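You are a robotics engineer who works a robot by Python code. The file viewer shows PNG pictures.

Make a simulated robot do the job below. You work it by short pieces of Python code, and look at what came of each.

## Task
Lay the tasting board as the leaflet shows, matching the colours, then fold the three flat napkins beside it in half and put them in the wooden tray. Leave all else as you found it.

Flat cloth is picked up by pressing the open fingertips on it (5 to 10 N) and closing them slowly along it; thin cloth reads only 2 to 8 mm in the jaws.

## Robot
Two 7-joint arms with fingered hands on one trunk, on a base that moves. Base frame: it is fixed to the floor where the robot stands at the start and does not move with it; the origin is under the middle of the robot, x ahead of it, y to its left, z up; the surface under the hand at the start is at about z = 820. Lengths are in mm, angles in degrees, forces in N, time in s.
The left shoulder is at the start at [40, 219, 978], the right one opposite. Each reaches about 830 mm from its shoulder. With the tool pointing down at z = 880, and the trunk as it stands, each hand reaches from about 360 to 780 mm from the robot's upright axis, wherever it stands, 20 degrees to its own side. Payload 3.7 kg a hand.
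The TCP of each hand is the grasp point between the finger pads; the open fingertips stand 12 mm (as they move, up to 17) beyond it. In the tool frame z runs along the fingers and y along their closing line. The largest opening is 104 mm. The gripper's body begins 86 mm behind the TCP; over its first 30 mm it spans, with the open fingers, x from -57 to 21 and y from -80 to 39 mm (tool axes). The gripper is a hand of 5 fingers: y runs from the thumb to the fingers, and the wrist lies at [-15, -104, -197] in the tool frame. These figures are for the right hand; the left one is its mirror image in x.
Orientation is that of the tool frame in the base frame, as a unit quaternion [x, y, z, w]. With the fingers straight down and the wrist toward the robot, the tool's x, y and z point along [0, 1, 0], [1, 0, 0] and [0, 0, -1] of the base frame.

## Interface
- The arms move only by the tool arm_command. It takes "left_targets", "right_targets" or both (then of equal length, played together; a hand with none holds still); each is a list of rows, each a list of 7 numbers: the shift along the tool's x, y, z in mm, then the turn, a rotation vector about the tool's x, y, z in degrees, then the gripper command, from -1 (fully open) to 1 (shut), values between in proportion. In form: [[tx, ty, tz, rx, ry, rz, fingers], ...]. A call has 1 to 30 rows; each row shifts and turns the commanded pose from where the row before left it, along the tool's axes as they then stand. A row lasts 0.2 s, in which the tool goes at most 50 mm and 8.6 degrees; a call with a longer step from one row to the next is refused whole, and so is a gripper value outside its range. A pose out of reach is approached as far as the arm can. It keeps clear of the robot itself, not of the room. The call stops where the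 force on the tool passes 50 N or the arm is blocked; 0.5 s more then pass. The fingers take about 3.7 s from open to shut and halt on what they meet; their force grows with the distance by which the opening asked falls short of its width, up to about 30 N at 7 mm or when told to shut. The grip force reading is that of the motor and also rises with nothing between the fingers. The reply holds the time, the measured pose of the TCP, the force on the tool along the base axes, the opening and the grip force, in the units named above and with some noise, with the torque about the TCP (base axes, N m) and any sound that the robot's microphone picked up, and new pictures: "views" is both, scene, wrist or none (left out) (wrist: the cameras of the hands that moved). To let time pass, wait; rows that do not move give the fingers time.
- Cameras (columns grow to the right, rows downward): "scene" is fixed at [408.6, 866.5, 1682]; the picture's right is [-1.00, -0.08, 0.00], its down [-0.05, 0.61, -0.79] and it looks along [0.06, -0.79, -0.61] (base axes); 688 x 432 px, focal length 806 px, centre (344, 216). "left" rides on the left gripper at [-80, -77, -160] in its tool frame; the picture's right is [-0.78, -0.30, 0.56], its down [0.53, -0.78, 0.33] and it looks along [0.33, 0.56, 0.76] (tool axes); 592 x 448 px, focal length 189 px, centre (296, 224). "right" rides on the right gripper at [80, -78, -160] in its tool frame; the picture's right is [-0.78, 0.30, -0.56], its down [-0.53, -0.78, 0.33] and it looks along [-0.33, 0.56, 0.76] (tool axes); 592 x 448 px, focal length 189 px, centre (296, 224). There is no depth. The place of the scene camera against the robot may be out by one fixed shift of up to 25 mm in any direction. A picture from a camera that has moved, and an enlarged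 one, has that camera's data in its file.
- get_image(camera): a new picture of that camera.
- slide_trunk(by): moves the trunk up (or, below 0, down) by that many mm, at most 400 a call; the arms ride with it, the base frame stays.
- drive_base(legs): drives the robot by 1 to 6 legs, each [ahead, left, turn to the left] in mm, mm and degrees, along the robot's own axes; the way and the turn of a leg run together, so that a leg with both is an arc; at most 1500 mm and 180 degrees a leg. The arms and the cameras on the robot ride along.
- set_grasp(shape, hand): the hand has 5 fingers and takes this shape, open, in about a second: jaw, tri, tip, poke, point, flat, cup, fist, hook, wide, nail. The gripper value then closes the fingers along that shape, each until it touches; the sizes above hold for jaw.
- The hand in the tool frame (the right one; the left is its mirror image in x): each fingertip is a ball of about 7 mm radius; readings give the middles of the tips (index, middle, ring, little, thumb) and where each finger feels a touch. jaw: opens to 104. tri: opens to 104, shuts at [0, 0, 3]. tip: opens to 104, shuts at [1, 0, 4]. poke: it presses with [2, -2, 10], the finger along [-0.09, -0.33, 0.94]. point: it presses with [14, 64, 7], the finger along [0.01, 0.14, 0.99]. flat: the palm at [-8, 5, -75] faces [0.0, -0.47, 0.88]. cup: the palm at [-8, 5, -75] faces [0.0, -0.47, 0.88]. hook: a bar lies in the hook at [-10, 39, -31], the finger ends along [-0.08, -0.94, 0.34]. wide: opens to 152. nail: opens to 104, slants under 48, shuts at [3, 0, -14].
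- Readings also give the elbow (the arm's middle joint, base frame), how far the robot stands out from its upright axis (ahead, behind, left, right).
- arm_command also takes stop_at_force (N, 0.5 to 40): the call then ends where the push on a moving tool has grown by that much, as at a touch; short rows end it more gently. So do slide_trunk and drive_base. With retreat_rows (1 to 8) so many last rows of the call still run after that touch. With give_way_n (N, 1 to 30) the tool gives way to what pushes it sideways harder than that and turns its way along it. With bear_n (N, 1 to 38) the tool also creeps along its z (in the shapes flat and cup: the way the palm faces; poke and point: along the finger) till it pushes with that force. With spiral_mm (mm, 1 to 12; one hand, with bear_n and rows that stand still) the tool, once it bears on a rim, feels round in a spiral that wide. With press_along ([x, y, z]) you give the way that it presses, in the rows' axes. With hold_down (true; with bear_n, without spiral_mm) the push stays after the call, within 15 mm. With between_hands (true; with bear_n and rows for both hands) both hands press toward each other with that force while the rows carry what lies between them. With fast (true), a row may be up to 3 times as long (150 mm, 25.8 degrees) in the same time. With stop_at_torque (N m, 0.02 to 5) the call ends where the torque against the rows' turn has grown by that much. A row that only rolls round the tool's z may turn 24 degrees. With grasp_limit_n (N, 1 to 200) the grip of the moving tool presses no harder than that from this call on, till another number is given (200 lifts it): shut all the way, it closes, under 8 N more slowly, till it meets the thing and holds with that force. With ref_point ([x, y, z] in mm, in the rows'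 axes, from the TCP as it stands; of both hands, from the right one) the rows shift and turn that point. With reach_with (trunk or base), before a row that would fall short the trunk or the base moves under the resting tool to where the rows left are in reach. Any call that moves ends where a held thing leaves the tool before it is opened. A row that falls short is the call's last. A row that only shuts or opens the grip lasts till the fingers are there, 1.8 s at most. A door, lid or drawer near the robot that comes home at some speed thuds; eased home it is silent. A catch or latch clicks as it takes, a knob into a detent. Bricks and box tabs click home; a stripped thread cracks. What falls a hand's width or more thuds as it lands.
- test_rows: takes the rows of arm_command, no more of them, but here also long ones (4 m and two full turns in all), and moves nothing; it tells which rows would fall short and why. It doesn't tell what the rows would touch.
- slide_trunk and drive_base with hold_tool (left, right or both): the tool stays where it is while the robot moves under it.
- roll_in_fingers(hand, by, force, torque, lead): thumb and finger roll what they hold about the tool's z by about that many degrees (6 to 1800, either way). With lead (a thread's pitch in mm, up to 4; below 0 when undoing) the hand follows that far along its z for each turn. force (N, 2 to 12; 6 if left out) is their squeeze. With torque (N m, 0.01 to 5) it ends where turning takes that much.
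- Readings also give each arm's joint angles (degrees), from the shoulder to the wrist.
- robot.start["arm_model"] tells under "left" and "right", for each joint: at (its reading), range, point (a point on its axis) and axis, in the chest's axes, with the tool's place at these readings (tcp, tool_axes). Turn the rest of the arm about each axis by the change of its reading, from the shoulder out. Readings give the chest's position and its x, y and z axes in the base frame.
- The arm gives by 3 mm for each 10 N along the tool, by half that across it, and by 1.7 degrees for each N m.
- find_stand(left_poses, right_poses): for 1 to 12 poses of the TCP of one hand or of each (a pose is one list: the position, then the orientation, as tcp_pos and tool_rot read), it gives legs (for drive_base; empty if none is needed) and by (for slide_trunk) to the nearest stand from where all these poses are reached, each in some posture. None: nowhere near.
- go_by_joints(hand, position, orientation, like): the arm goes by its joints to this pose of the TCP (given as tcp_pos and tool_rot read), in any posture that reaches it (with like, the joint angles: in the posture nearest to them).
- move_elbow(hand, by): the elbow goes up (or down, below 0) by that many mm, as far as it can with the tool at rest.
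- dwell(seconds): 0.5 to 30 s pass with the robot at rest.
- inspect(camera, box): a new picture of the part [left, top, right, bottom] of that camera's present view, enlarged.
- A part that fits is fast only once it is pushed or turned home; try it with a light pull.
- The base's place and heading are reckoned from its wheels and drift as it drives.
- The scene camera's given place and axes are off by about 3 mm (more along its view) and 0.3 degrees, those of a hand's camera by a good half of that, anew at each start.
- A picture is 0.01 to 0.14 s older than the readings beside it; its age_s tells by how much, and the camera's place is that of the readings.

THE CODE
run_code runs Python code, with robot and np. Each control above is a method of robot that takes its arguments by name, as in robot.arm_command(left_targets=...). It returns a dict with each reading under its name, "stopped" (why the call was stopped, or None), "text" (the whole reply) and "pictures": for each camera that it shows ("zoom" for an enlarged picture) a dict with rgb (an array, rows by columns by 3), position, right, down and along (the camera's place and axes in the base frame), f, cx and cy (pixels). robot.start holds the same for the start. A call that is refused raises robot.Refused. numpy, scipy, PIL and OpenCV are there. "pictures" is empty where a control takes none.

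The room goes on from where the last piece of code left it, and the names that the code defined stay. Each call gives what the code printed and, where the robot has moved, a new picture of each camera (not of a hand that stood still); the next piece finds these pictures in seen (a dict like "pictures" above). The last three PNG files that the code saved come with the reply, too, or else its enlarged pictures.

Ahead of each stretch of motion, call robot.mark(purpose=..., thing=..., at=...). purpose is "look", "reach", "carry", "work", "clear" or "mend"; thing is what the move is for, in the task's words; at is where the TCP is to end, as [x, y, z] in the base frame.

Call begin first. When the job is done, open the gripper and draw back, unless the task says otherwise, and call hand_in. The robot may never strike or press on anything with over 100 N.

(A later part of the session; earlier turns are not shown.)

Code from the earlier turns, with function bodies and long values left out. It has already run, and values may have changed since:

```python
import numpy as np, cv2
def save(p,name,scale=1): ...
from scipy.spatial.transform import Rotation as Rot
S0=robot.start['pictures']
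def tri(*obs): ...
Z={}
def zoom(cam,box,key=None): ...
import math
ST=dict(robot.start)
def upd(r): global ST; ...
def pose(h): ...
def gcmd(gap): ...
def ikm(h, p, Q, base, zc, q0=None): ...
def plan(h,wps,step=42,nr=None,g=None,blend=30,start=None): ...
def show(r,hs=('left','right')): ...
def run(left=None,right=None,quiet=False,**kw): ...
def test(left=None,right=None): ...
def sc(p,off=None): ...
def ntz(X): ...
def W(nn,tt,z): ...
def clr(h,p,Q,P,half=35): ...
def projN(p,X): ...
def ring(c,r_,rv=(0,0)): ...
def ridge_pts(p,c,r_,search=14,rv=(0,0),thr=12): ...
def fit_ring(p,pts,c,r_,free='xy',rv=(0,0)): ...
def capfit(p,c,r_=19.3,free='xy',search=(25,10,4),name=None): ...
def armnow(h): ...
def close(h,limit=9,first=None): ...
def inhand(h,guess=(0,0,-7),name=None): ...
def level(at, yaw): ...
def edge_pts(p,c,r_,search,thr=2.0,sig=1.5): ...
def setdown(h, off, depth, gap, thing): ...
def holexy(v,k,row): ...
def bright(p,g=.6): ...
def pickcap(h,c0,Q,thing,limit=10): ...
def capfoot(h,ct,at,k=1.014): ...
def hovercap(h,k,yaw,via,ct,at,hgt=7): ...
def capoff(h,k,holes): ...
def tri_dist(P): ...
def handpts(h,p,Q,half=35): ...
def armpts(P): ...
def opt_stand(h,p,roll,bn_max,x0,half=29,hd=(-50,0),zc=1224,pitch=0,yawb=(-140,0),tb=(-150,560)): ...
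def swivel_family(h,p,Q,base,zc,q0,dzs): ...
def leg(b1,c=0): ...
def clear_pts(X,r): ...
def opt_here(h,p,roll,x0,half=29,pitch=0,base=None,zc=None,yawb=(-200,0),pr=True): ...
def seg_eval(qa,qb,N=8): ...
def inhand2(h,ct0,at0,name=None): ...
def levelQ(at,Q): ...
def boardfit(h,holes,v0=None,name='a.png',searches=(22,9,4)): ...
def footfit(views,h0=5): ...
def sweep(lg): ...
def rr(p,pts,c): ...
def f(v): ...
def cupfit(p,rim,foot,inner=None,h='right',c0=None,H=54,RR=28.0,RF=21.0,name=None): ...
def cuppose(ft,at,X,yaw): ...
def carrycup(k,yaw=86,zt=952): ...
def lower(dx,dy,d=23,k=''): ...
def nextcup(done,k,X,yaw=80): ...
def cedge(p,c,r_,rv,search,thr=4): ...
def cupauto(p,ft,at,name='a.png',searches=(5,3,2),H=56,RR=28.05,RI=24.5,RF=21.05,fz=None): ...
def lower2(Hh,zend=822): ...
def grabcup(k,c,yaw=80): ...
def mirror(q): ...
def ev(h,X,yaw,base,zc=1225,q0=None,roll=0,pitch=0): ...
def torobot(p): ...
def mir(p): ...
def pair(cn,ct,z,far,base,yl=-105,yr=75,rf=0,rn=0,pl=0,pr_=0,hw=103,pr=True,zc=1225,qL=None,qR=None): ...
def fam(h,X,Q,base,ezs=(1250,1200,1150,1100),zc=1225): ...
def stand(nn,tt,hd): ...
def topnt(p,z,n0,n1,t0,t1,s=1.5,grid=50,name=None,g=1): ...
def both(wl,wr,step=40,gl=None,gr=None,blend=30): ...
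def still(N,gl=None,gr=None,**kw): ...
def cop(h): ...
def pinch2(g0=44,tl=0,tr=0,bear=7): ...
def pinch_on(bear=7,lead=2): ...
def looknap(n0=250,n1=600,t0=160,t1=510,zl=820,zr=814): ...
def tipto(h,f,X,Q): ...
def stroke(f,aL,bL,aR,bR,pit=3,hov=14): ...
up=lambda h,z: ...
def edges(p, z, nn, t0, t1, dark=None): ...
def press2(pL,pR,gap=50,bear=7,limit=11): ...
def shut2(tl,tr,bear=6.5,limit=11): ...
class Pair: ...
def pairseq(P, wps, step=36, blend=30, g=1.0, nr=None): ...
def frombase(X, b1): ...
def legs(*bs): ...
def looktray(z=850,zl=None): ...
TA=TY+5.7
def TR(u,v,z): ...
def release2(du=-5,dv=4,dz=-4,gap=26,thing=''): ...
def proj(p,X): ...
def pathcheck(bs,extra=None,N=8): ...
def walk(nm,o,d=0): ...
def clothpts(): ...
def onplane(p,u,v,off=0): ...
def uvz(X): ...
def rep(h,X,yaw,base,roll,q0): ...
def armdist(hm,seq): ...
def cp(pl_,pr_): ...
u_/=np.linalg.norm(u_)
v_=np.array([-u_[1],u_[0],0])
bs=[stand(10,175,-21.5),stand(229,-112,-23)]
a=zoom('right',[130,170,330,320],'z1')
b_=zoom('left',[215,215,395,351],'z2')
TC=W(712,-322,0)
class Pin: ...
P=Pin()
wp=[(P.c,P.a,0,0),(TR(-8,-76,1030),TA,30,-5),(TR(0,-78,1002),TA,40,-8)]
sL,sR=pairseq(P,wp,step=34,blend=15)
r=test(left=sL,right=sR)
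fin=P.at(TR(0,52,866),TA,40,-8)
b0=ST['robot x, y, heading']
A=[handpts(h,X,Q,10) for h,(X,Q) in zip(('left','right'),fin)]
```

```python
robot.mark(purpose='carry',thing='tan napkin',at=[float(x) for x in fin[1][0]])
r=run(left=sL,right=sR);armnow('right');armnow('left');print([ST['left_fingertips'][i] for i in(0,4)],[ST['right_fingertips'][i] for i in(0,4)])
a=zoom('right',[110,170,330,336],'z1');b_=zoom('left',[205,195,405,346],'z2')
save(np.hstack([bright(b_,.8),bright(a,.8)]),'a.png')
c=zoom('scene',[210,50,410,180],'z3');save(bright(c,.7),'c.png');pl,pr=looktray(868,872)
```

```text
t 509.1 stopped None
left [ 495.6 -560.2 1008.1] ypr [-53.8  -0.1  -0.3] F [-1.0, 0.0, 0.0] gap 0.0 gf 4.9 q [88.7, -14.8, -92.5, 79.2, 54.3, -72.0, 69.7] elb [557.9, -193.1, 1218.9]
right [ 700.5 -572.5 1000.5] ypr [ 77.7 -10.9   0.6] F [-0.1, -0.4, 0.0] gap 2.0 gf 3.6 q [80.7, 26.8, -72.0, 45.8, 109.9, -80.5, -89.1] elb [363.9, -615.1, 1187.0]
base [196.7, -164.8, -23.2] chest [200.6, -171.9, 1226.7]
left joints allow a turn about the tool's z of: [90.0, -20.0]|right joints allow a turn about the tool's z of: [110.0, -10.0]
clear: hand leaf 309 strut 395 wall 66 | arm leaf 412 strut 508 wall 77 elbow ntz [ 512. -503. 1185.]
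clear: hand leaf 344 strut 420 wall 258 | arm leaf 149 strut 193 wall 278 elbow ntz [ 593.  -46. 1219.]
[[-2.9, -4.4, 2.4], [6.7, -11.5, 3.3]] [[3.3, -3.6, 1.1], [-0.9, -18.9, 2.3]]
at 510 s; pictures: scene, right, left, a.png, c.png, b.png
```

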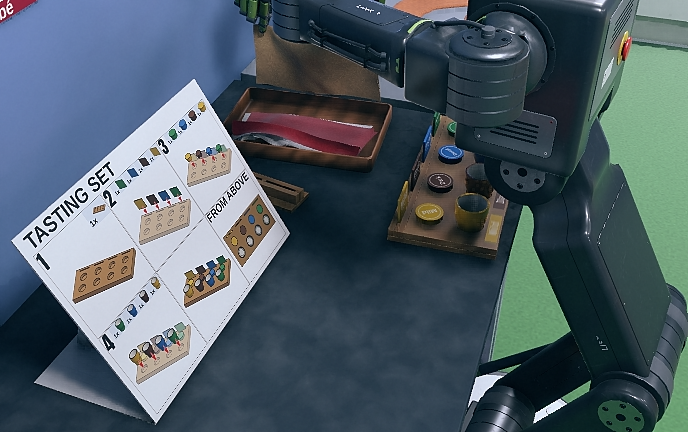

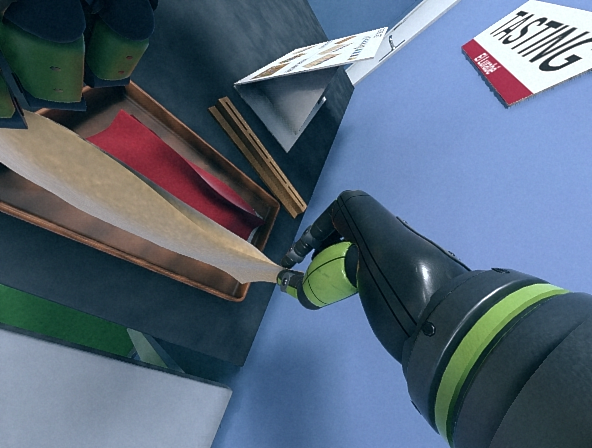

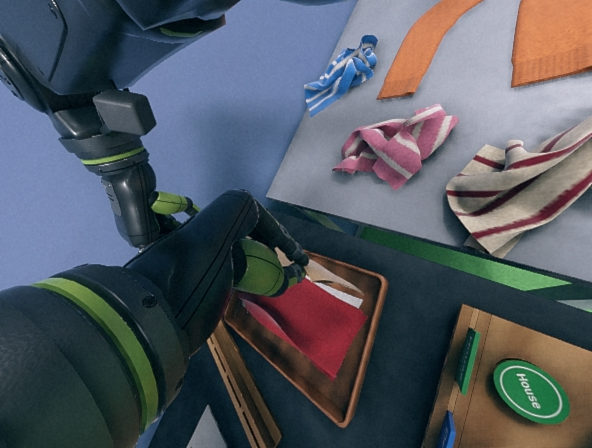

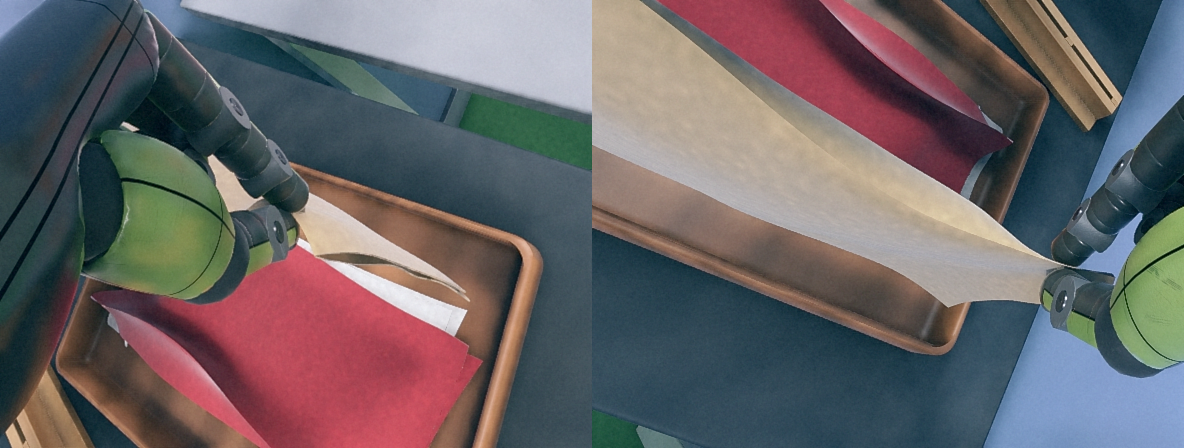

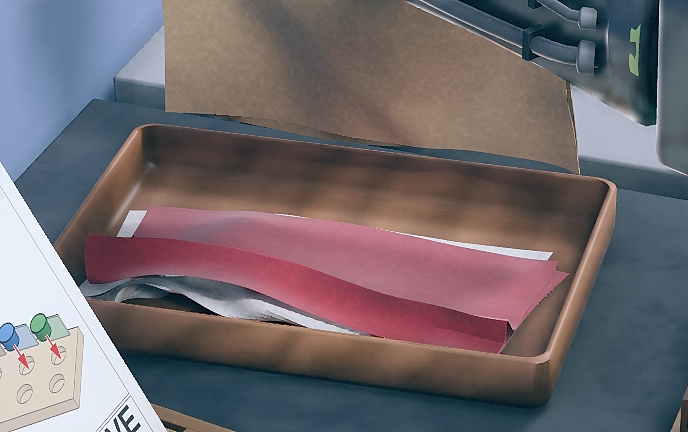

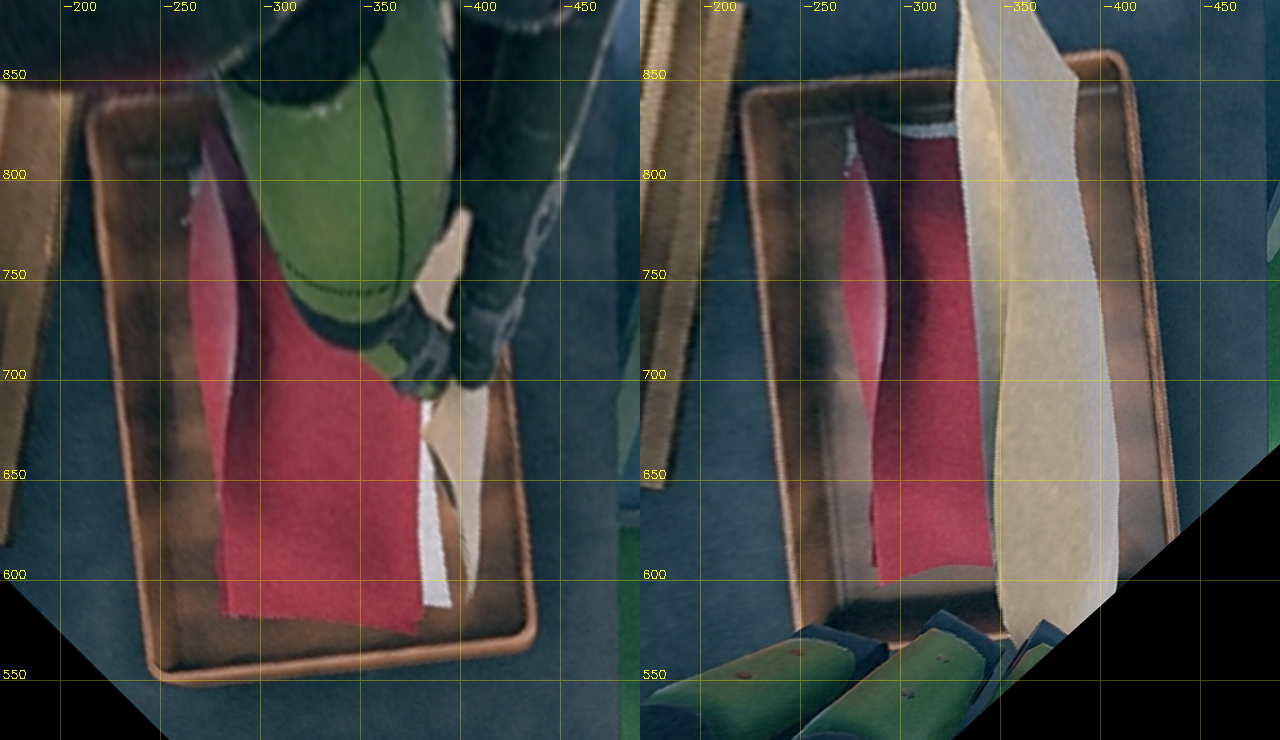

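```python
for obs in([(sc(Z['z3']),166,111),(Z['z1'],357,306)],[(sc(Z['z3']),578,172),(Z['z2'],469,300)]):
    X,e=tri(*obs);print(uvz(X),np.round(e,1))
P=Pin();print(uvz(P.c),P.a)
wp=[(P.c,P.a,0),(TR(0,-79,975),TA,0),(TR(0,-72,958),TA,0),(TR(0,-36,947),TA,0),(TR(0,0,927),TA,0)]
sL,sR=pairseq(P,wp,step=14,blend=8)
r=test(left=sL,right=sR)
if 'every row' in r['text']:
    r=run(left=sL,right=sR);armnow('right');armnow('left')
    a=zoom('right',[110,170,330,336],'z1');b_=zoom('left',[225,195,425,346],'z2')
    save(np.hstack([bright(b_,.8),bright(a,.8)]),'a.png')
    c=zoom('scene',[210,50,410,180],'z3');save(bright(c,.7),'c.png');pl,pr=looktray(826,832)
```

```text
[120.  -82.7 879.9] [5.2 5.2]
[-142.4  -66.8  880.6] [8.3 8.3]
[  -0.1  -76.8 1002. ] -8.509100433652453
TEST every row is in reach
left fingertips at the last pose, as now bent (base frame): [[503.0, -482.0, 930.0], [513.0, -477.0, 989.0], [525.0, -465.0, 996.0], [533.0, -457.0, 1001.0], [506.0, -470.0, 929.0]]
right fingertips at the last pose, as now bent (base frame): [[709.0, -501.0, 924.0], [710.0, -499.0, 981.0], [724.0, -506.0, 991.0], [734.0, -508.0, 999.0], [710.0, -516.0, 924.0]]
t 514.1 stopped None
left [ 507.9 -483.5  932.4] ypr [-54.3  -0.3  -0.5] F [-0.5, 0.5, 0.1] gap 0.0 gf 5.0 q [72.3, -0.9, -91.8, 96.3, 37.1, -76.1, 70.7] elb [587.9, -123.0, 1134.1]
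right [ 712.7 -496.9  925.5] ypr [ 77.2 -10.9   0.4] F [0.4, -0.3, 0.0] gap 2.0 gf 3.9 q [72.8, 22.7, -74.5, 52.2, 106.3, -68.5, -83.7] elb [371.8, -595.0, 1146.9]
base [196.7, -164.8, -23.2] chest [200.6, -171.1, 1230.1]
left joints allow a turn about the tool's z of: [120.0, -60.0]|right joints allow a turn about the tool's z of: [140.0, -30.0]
clear: hand leaf 241 strut 315 wall 73 | arm leaf 323 strut 415 wall 85 elbow ntz [ 514. -481. 1146.]
clear: hand leaf 262 strut 332 wall 266 | arm leaf 95 strut 105 wall 268 elbow ntz [ 603.   30. 1133.]
at 515 s; pictures: scene, right, left, a.png, c.png, b.png
```

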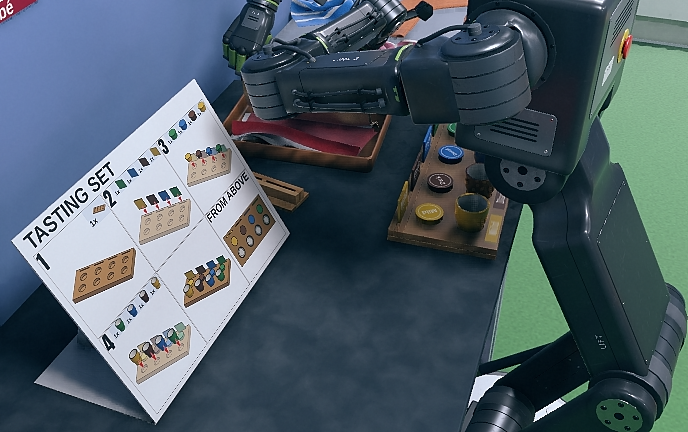

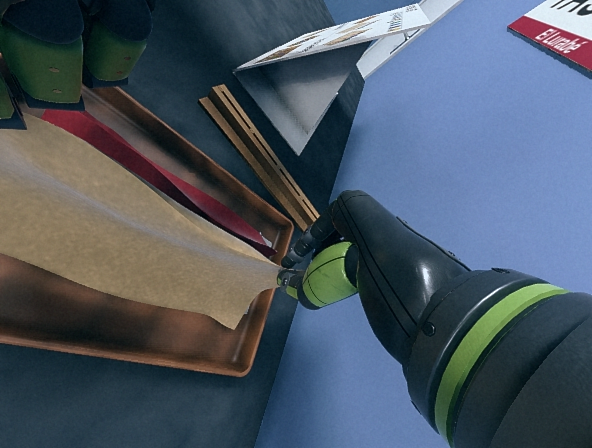

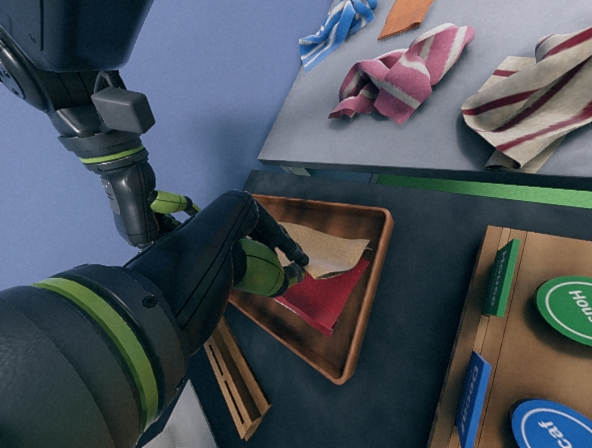

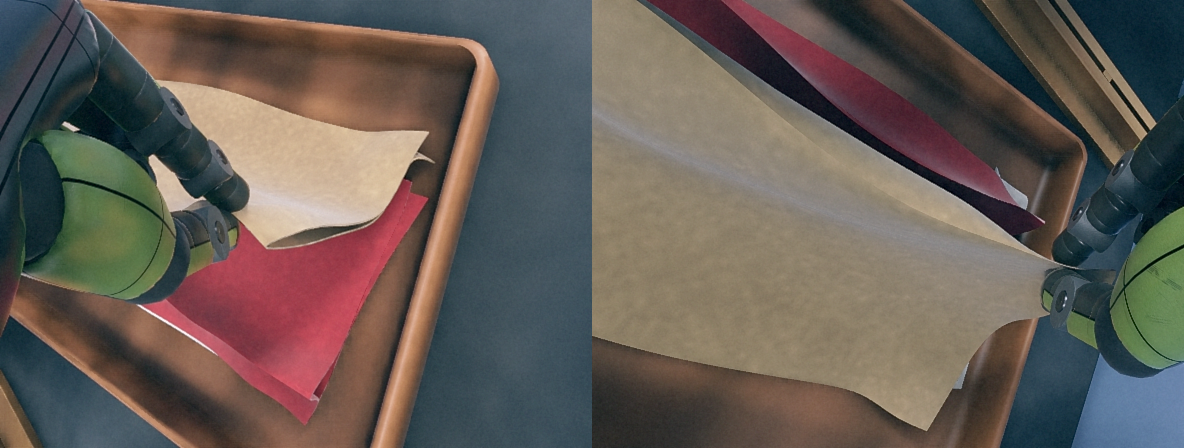

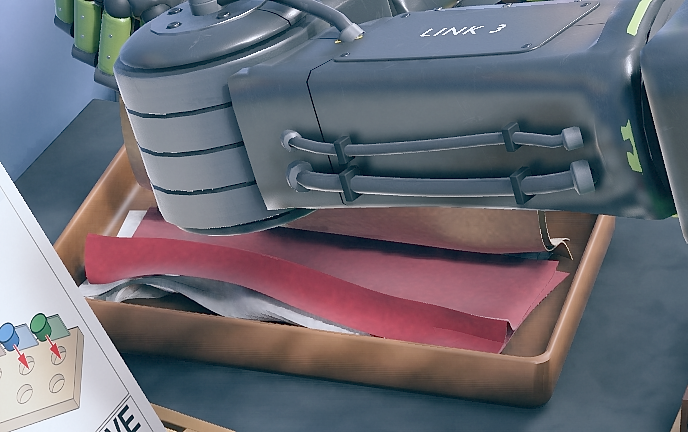

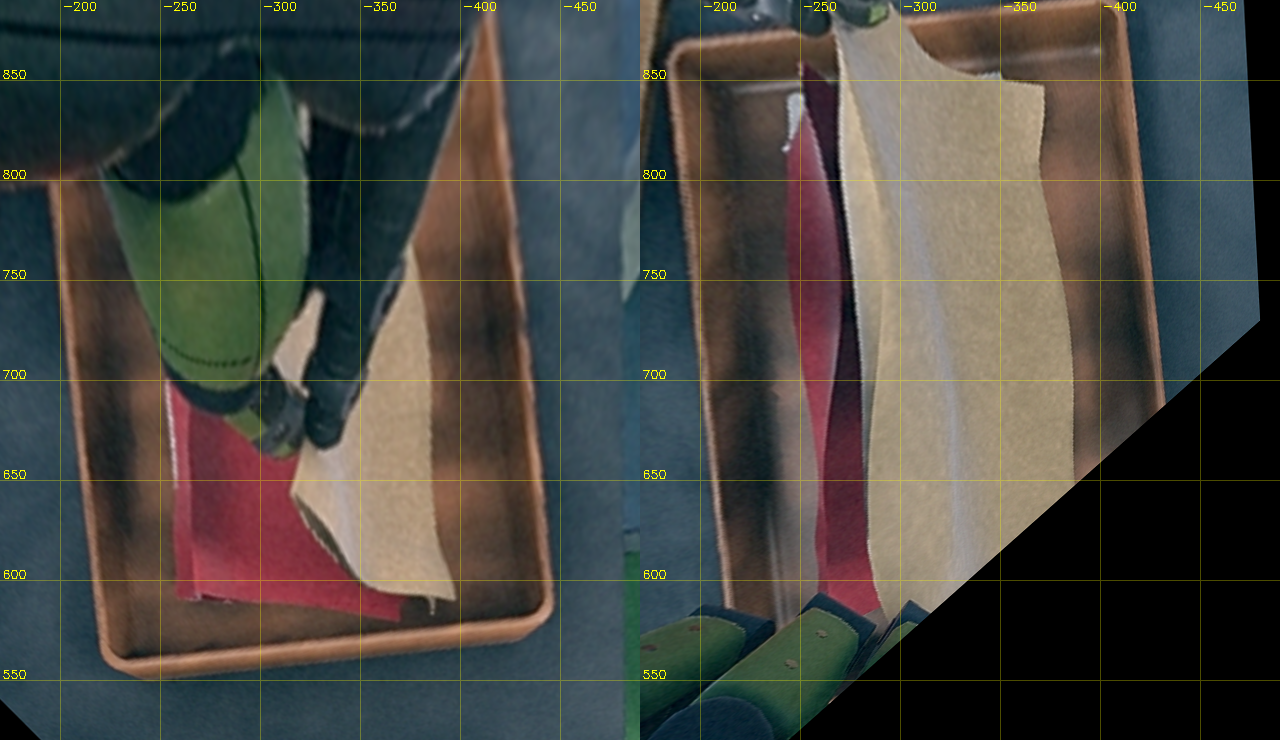

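```python
P=Pin()
wp=[(P.c,P.a,0),(TR(0,28,902),TA,0),(TR(0,49,880),TA,0),(TR(0,61,862),TA,0)]
sL,sR=pairseq(P,wp,step=14,blend=8)
r=test(left=sL,right=sR)
if 'every row' in r['text']:
    r=run(left=sL,right=sR);armnow('right');armnow('left')
    a=zoom('right',[110,170,330,336],'z1');b_=zoom('left',[235,175,415,311],'z2')
    save(np.hstack([bright(b_,.8),bright(a,.8)]),'a.png')
    pl,pr=looktray(832,838)
```

```text
TEST every row is in reach
left fingertips at the last pose, as now bent (base frame): [[513.0, -423.0, 866.0], [523.0, -417.0, 925.0], [535.0, -404.0, 932.0], [543.0, -397.0, 937.0], [516.0, -410.0, 865.0]]
right fingertips at the last pose, as now bent (base frame): [[719.0, -442.0, 860.0], [719.0, -439.0, 917.0], [734.0, -446.0, 927.0], [744.0, -448.0, 935.0], [720.0, -456.0, 859.0]]
t 520.0 stopped None
left [ 517.5 -422.6  867.8] ypr [-54.3  -0.2  -0.4] F [-0.6, 0.3, 0.0] gap 0.0 gf 5.3 q [66.0, 9.4, -97.8, 103.9, 28.2, -71.5, 73.9] elb [597.3, -64.9, 1100.0]
right [ 722.  -437.3  860.8] ypr [ 77.2 -11.    0.4] F [0.1, -0.4, 0.2] gap 2.0 gf 4.0 q [67.7, 15.8, -77.9, 49.1, 104.5, -60.1, -83.5] elb [386.8, -561.0, 1116.9]
base [196.7, -164.8, -23.2] chest [200.7, -170.1, 1230.4]
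left joints allow a turn about the tool's z of: [50.0, -90.0]|right joints allow a turn about the tool's z of: [40.0, -20.0]
clear: hand leaf 195 strut 252 wall 79 | arm leaf 262 strut 346 wall 91 elbow ntz [ 520. -443. 1117.]
clear: hand leaf 196 strut 266 wall 272 | arm leaf 86 strut 94 wall 273 elbow ntz [ 598.   89. 1099.]
at 520 s; pictures: scene, right, left, a.png, b.png
```

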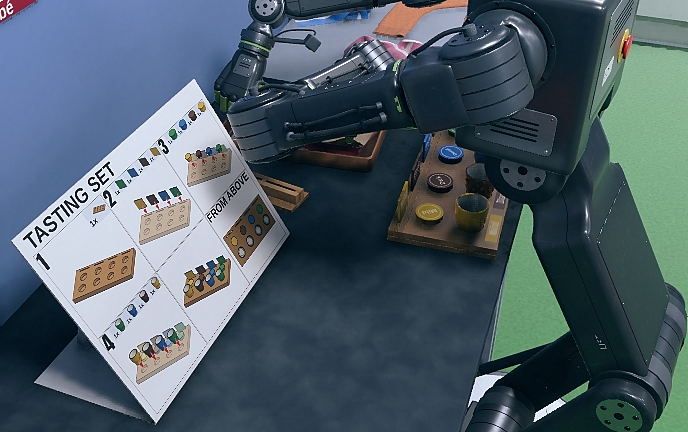

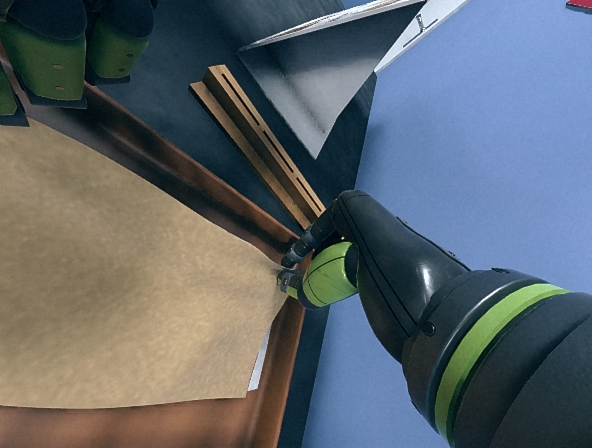

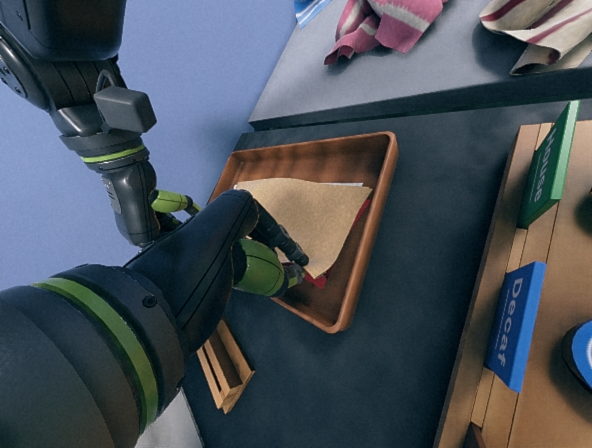

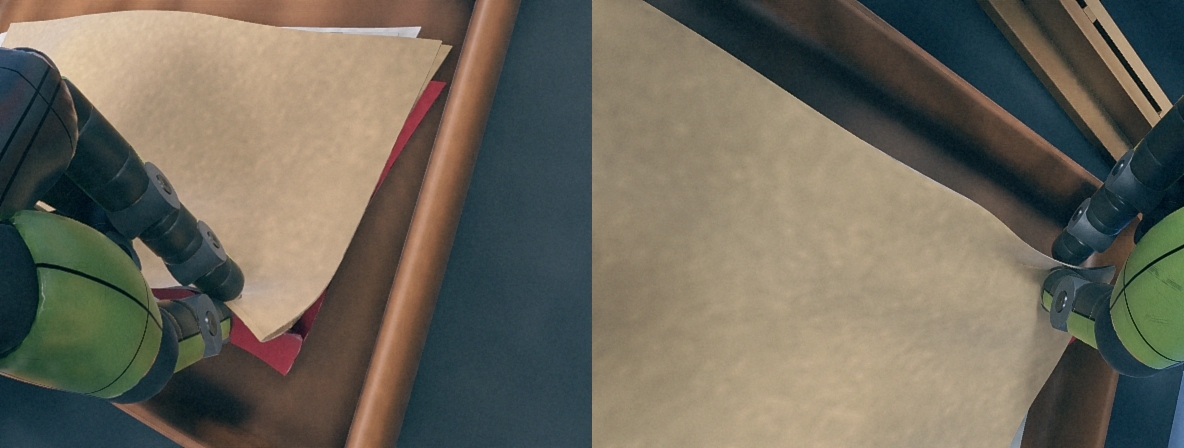

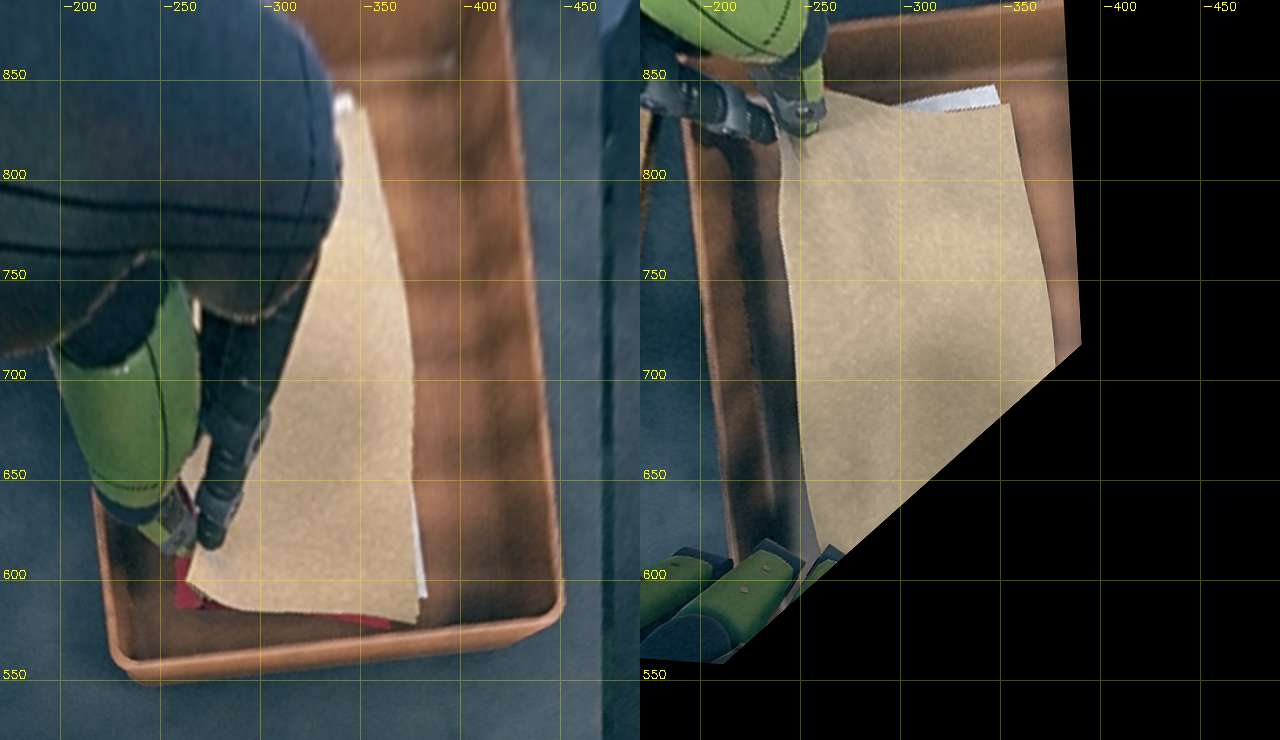

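```python
pl_,Rl_=pose('left');pr_,Rr_=pose('right');gl=gcmd(25);gr=gcmd(22)
robot.mark(purpose='clear',thing='tan napkin',at=[float(x) for x in pr_+TR(-25,-5,130)-TC])
sL=plan('left',[(pl_+TR(0,8,-5)-TC,Rl_)],nr=5,g=gl);sR=plan('right',[(pr_+TR(0,-2,0)-TC,Rr_)],nr=5,g=gr)
r=run(left=sL,right=sR);print([ST['left_fingertips'][i] for i in(0,4)],[ST['right_fingertips'][i] for i in(0,4)])
a=zoom('right',[225,225,345,316],'z1');b_=zoom('left',[255,215,375,306],'z2')
save(np.hstack([bright(b_,.8),bright(a,.8)]),'a.png')
```

```text
t 522.0 stopped None
left [ 518.6 -415.9  862.7] ypr [-54.3  -0.2  -0.4] F [-0.5, 0.4, 0.0] gap 27.3 gf 0.1 q [65.4, 10.6, -98.2, 104.8, 27.2, -71.2, 74.1] elb [598.0, -58.9, 1097.0]
right [ 722.3 -439.   861.4] ypr [ 77.2 -11.    0.4] F [0.3, -0.4, 0.3] gap 22.3 gf 0.0 q [67.8, 15.8, -77.8, 48.9, 104.6, -60.3, -83.8] elb [386.8, -561.0, 1116.9]
base [196.7, -164.8, -23.2] chest [200.8, -170.0, 1230.3]
left joints allow a turn about the tool's z of: [50.0, -110.0]|right joints allow a turn about the tool's z of: [40.0, -20.0]
[[0.2, 18.1, 3.8], [-0.1, -21.3, 3.1]] [[0.5, 18.8, 4.2], [-0.1, -19.6, 2.9]]
at 522 s; pictures: scene, right, left, a.png
```

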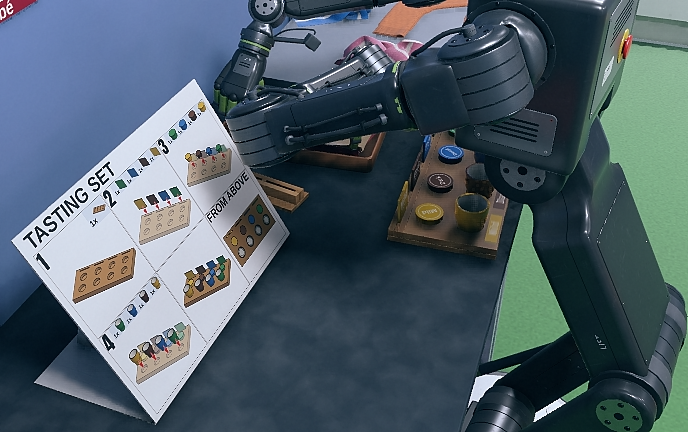

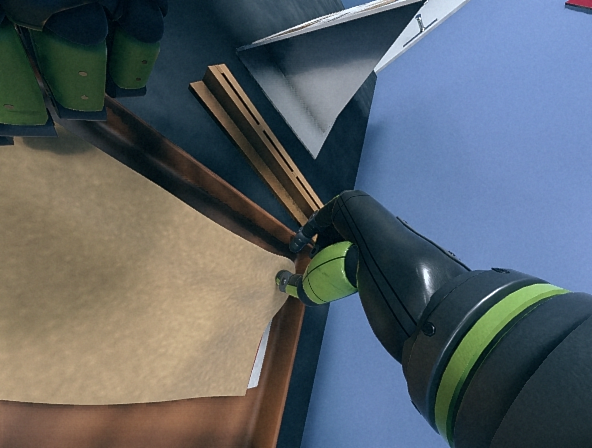

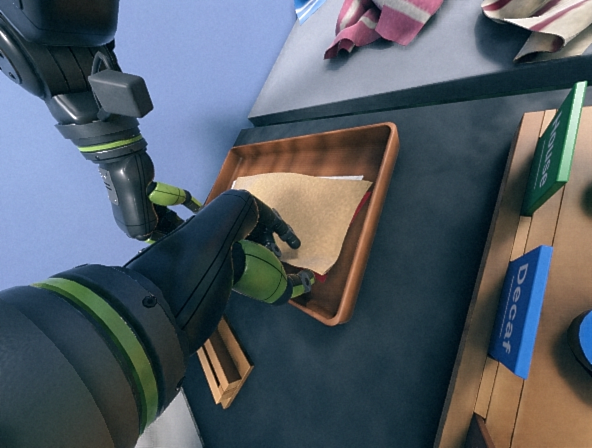

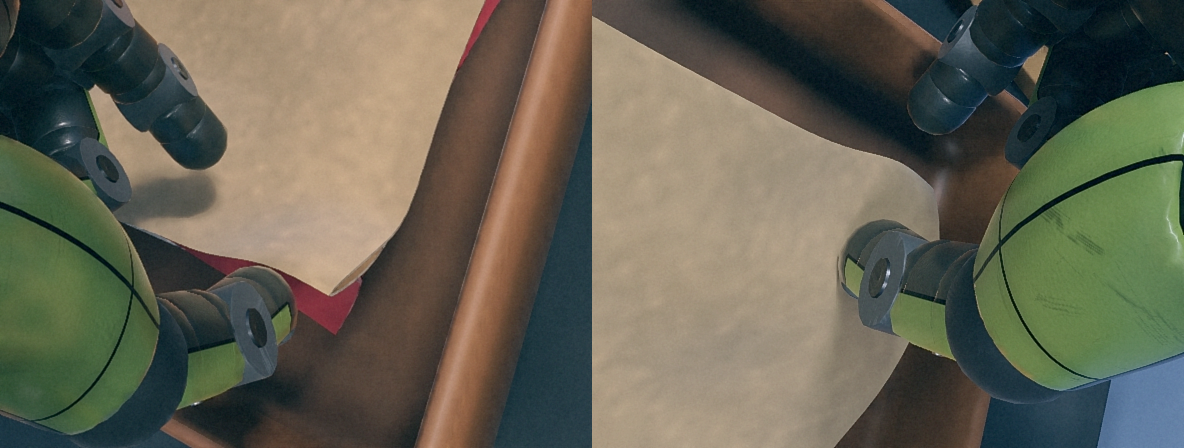

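```python
pl_,Rl_=pose('left');pr_,Rr_=pose('right')
sL,sR=both([(pl_+[0,0,50],Rl_),(pl_+TR(-25,-15,140)-TC,Rl_)],[(pr_+[0,0,50],Rr_),(pr_+TR(-25,-15,140)-TC,Rr_)],step=26,blend=12,gl=gcmd(40),gr=gcmd(40))
sL=[(a,b_,gl if i<2 else g_) for i,(a,b_,g_) in enumerate(sL)];sR=[(a,b_,gr if i<2 else g_) for i,(a,b_,g_) in enumerate(sR)]
r=test(left=sL,right=sR)
if 'every row' in r['text']:
    r=run(left=sL,right=sR);armnow('left');armnow('right')
    pl,pr=looktray(834,840)
    a=zoom('right',[30,160,300,364],'z1');b_=zoom('left',[225,195,405,391],'z2')
    save(np.hstack([bright(b_,.8),bright(a,.8)]),'a.png')
    c=zoom('scene',[210,70,410,200],'z3');save(bright(c,.7),'c.png')
```

```text
TEST every row is in reach
left fingertips at the last pose, as now bent (base frame): [[502.0, -442.0, 999.0], [496.0, -419.0, 1051.0], [507.0, -406.0, 1059.0], [515.0, -399.0, 1065.0], [479.0, -410.0, 1000.0]]
right fingertips at the last pose, as now bent (base frame): [[700.0, -433.0, 997.0], [693.0, -452.0, 1050.0], [707.0, -460.0, 1060.0], [716.0, -463.0, 1069.0], [691.0, -469.0, 998.0]]
t 524.2 stopped None
left [ 490.7 -427.  1003.3] ypr [-54.1  -0.3  -0.4] F [-0.5, 0.6, 0.0] gap 40.9 gf 0.1 q [78.0, 5.6, -85.8, 113.6, 43.9, -87.3, 74.4] elb [610.1, -94.0, 1166.0]
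right [ 694.7 -449.7 1001.1] ypr [ 77.1 -11.    0.1] F [0.3, -0.3, 0.2] gap 38.0 gf 0.0 q [79.0, 27.1, -76.1, 70.0, 105.6, -68.1, -67.2] elb [362.1, -614.9, 1179.9]
base [196.7, -164.8, -23.2] chest [200.6, -170.4, 1230.4]
left joints allow a turn about the tool's z of: [150.0, -100.0]|right joints allow a turn about the tool's z of: [230.0, -70.0]
clear: hand leaf 245 strut 321 wall 297 | arm leaf 100 strut 118 wall 253 elbow ntz [ 618.   65. 1165.]
clear: hand leaf 188 strut 272 wall 103 | arm leaf 298 strut 395 wall 115 elbow ntz [ 510. -502. 1180.]
at 524 s; pictures: scene, right, left, b.png, a.png, c.png
```

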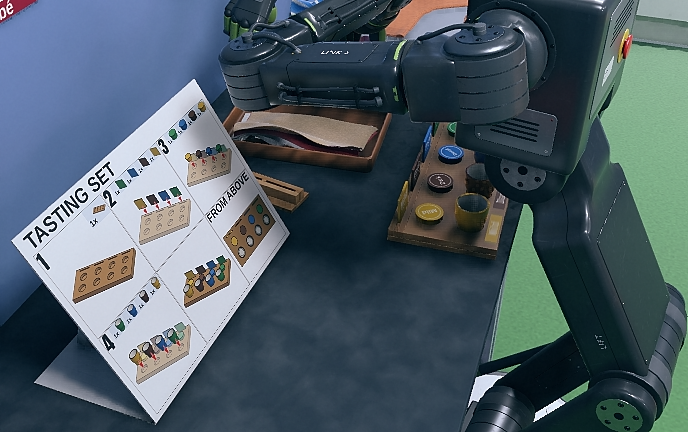

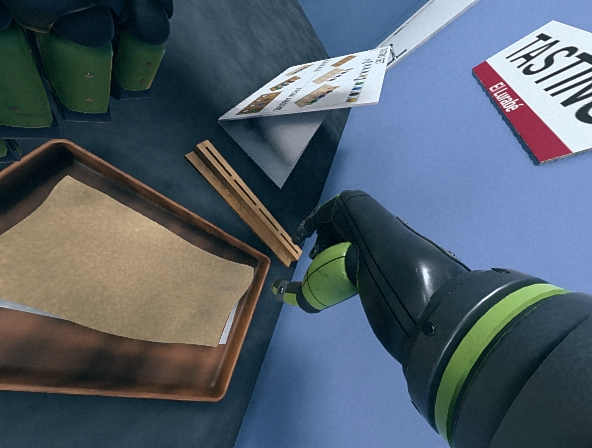

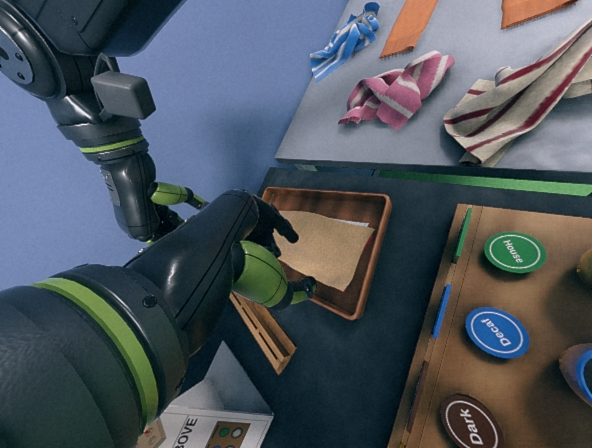

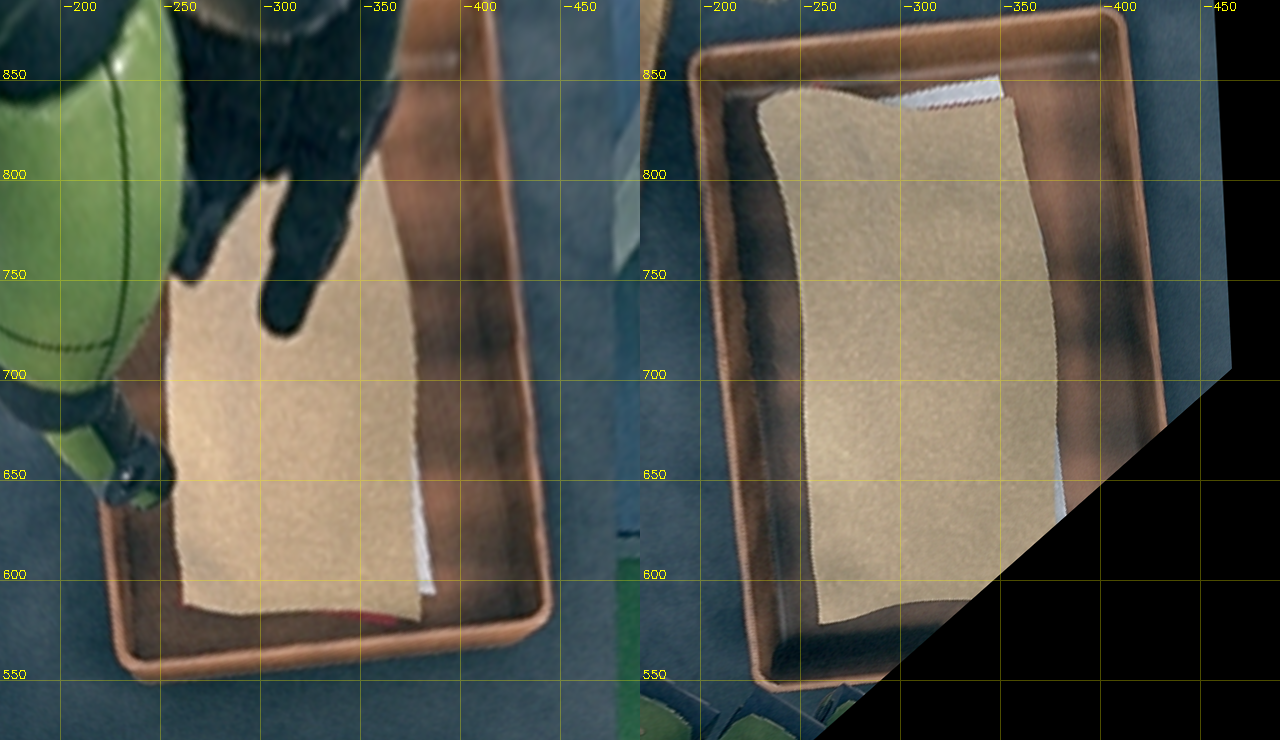

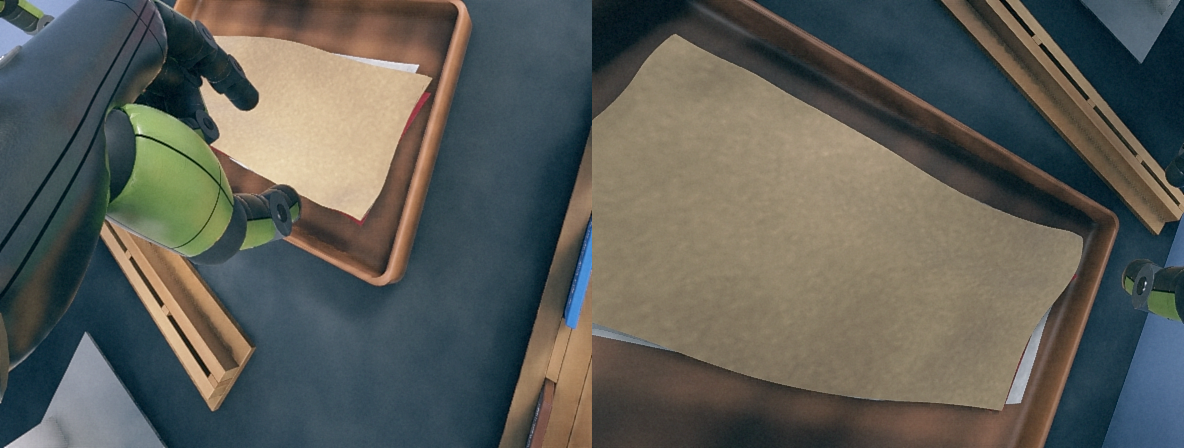

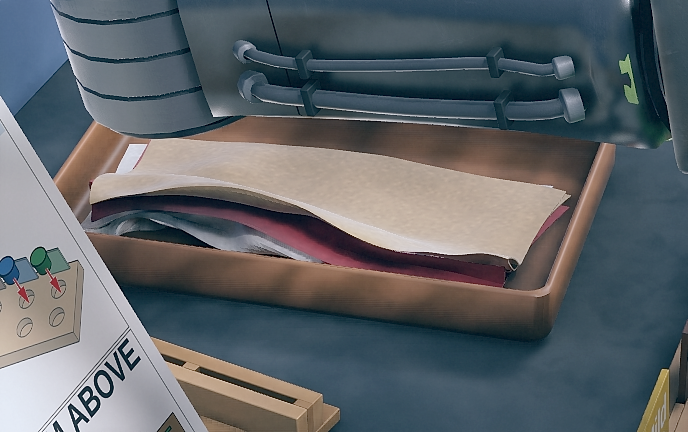

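```python
pl_,Rl_=pose('left');pr_,Rr_=pose('right')
sL,sR=both([(pl_+W(-50,0,45),Rot.from_euler('z',-30,degrees=True)*Rl_)],[(pr_+W(-50,-25,45),Rr_)],step=22,gl=-1.,gr=-1.)
A=[handpts(h,s[-1][0],s[-1][1],52) for h,s in(('left',sL),('right',sR))];dd=np.min(np.linalg.norm(A[0][0][:,None]-A[1][0][None],axis=2)-A[0][1][:,None]-A[1][1][None]);print('hand-hand',dd,len(sL))
r=test(left=sL,right=sR)
if 'every row' in r['text'] and dd>40:
    robot.mark(purpose='clear',thing='wooden tray',at=[float(x) for x in sR[-1][0]])
    r=run(left=sL,right=sR);armnow('left')
ps=robot.get_image(camera='scene')['pictures']['scene']
save(np.vstack([bright(S0['scene'],1),bright(ps,1)]),'a.png')
b_=zoom('left',[340,130,592,448],'z2');save(bright(b_,.9),'b.png')
c=zoom('scene',[370,95,560,270],'z3');d=zoom('scene',[200,170,300,270],'z4');save(np.hstack([bright(c,.7),bright(d,.8)]),'c.png')
```

```text
hand-hand 77.04722115127198 10
TEST every row is in reach
left fingertips at the last pose, as now bent (base frame): [[445.0, -441.0, 1044.0], [450.0, -410.0, 1096.0], [467.0, -404.0, 1104.0], [478.0, -402.0, 1110.0], [440.0, -386.0, 1045.0]]
right fingertips at the last pose, as now bent (base frame): [[647.0, -435.0, 1042.0], [639.0, -464.0, 1095.0], [653.0, -471.0, 1105.0], [662.0, -474.0, 1114.0], [635.0, -489.0, 1044.0]]
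t 527.3 stopped None
left [ 442.7 -414.6 1048.3] ypr [-84.   -0.1  -0.3] F [-0.5, 0.3, -0.2] gap 103.8 gf 0.1 q [82.7, 9.1, -80.6, 118.6, 59.7, -75.3, 48.9] elb [621.2, -77.0, 1193.1]
right [ 640.8 -461.7 1046.6] ypr [ 77.1 -10.9   0.4] F [0.1, 0.0, 0.0] gap 103.8 gf 0.1 q [82.5, 37.5, -75.3, 85.4, 107.5, -70.0, -59.6] elb [319.2, -652.0, 1199.9]
base [196.7, -164.8, -23.2] chest [200.3, -170.8, 1229.2]
left joints allow a turn about the tool's z of: [160.0, -120.0]|right joints allow a turn about the tool's z of: [200.0, -120.0]
clear: hand leaf 275 strut 340 wall 341 | arm leaf 110 strut 137 wall 247 elbow ntz [ 624.   83. 1192.]
at 527 s; pictures: scene, right, left, a.png, b.png, c.png
```

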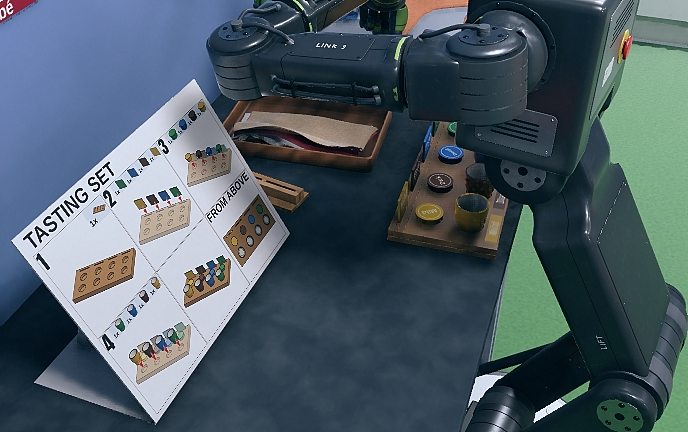

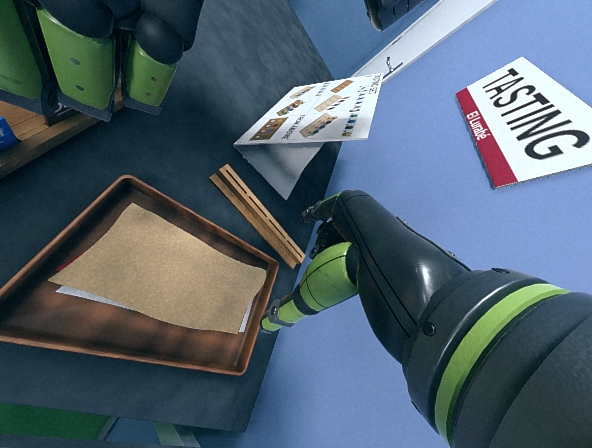

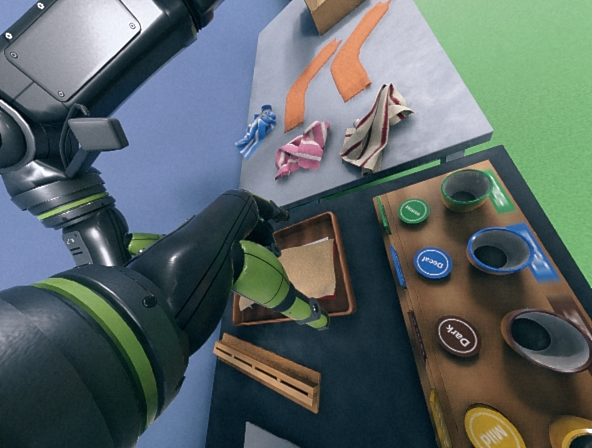

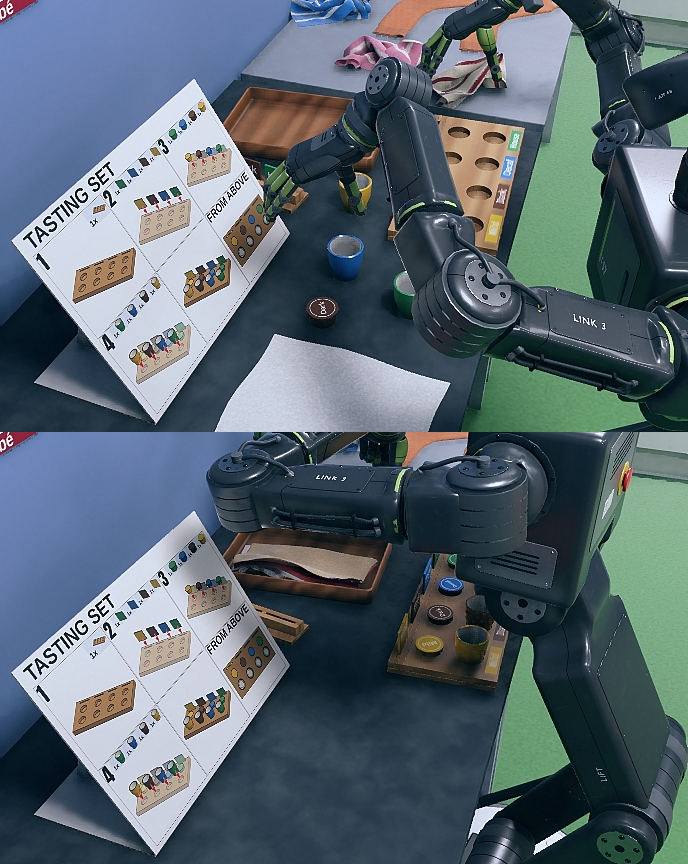

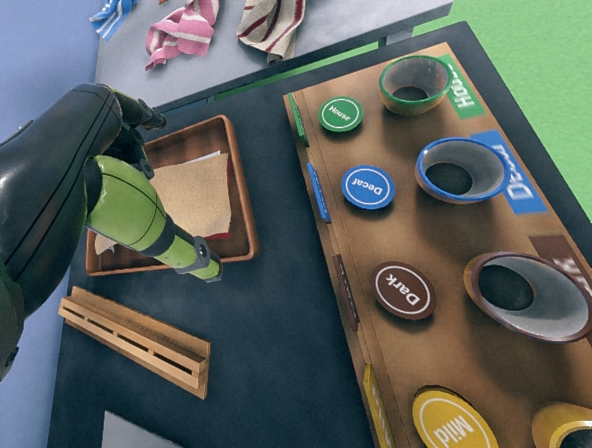

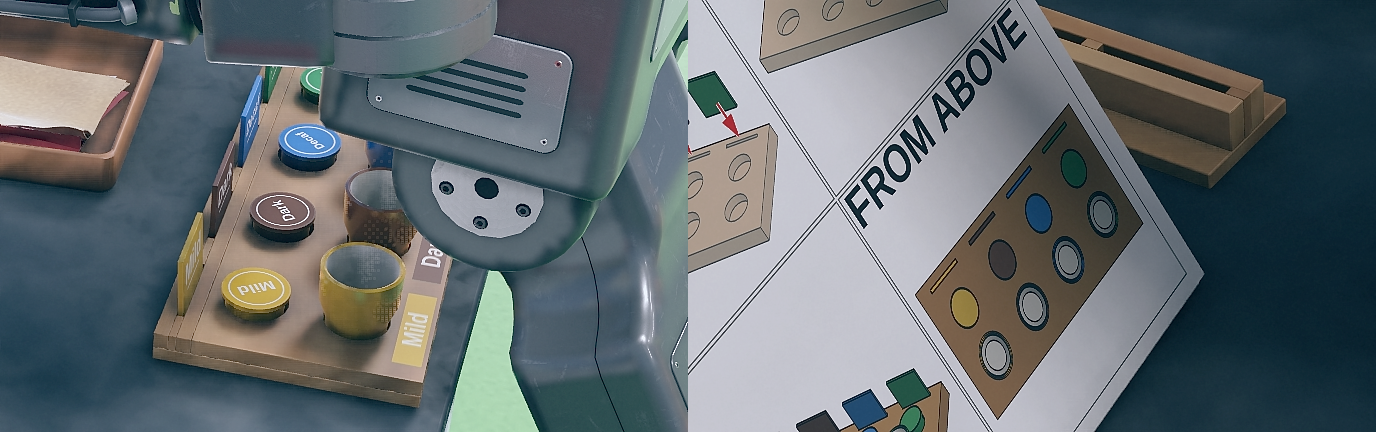

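Request:
hand_in()

```text
Handed in.
```

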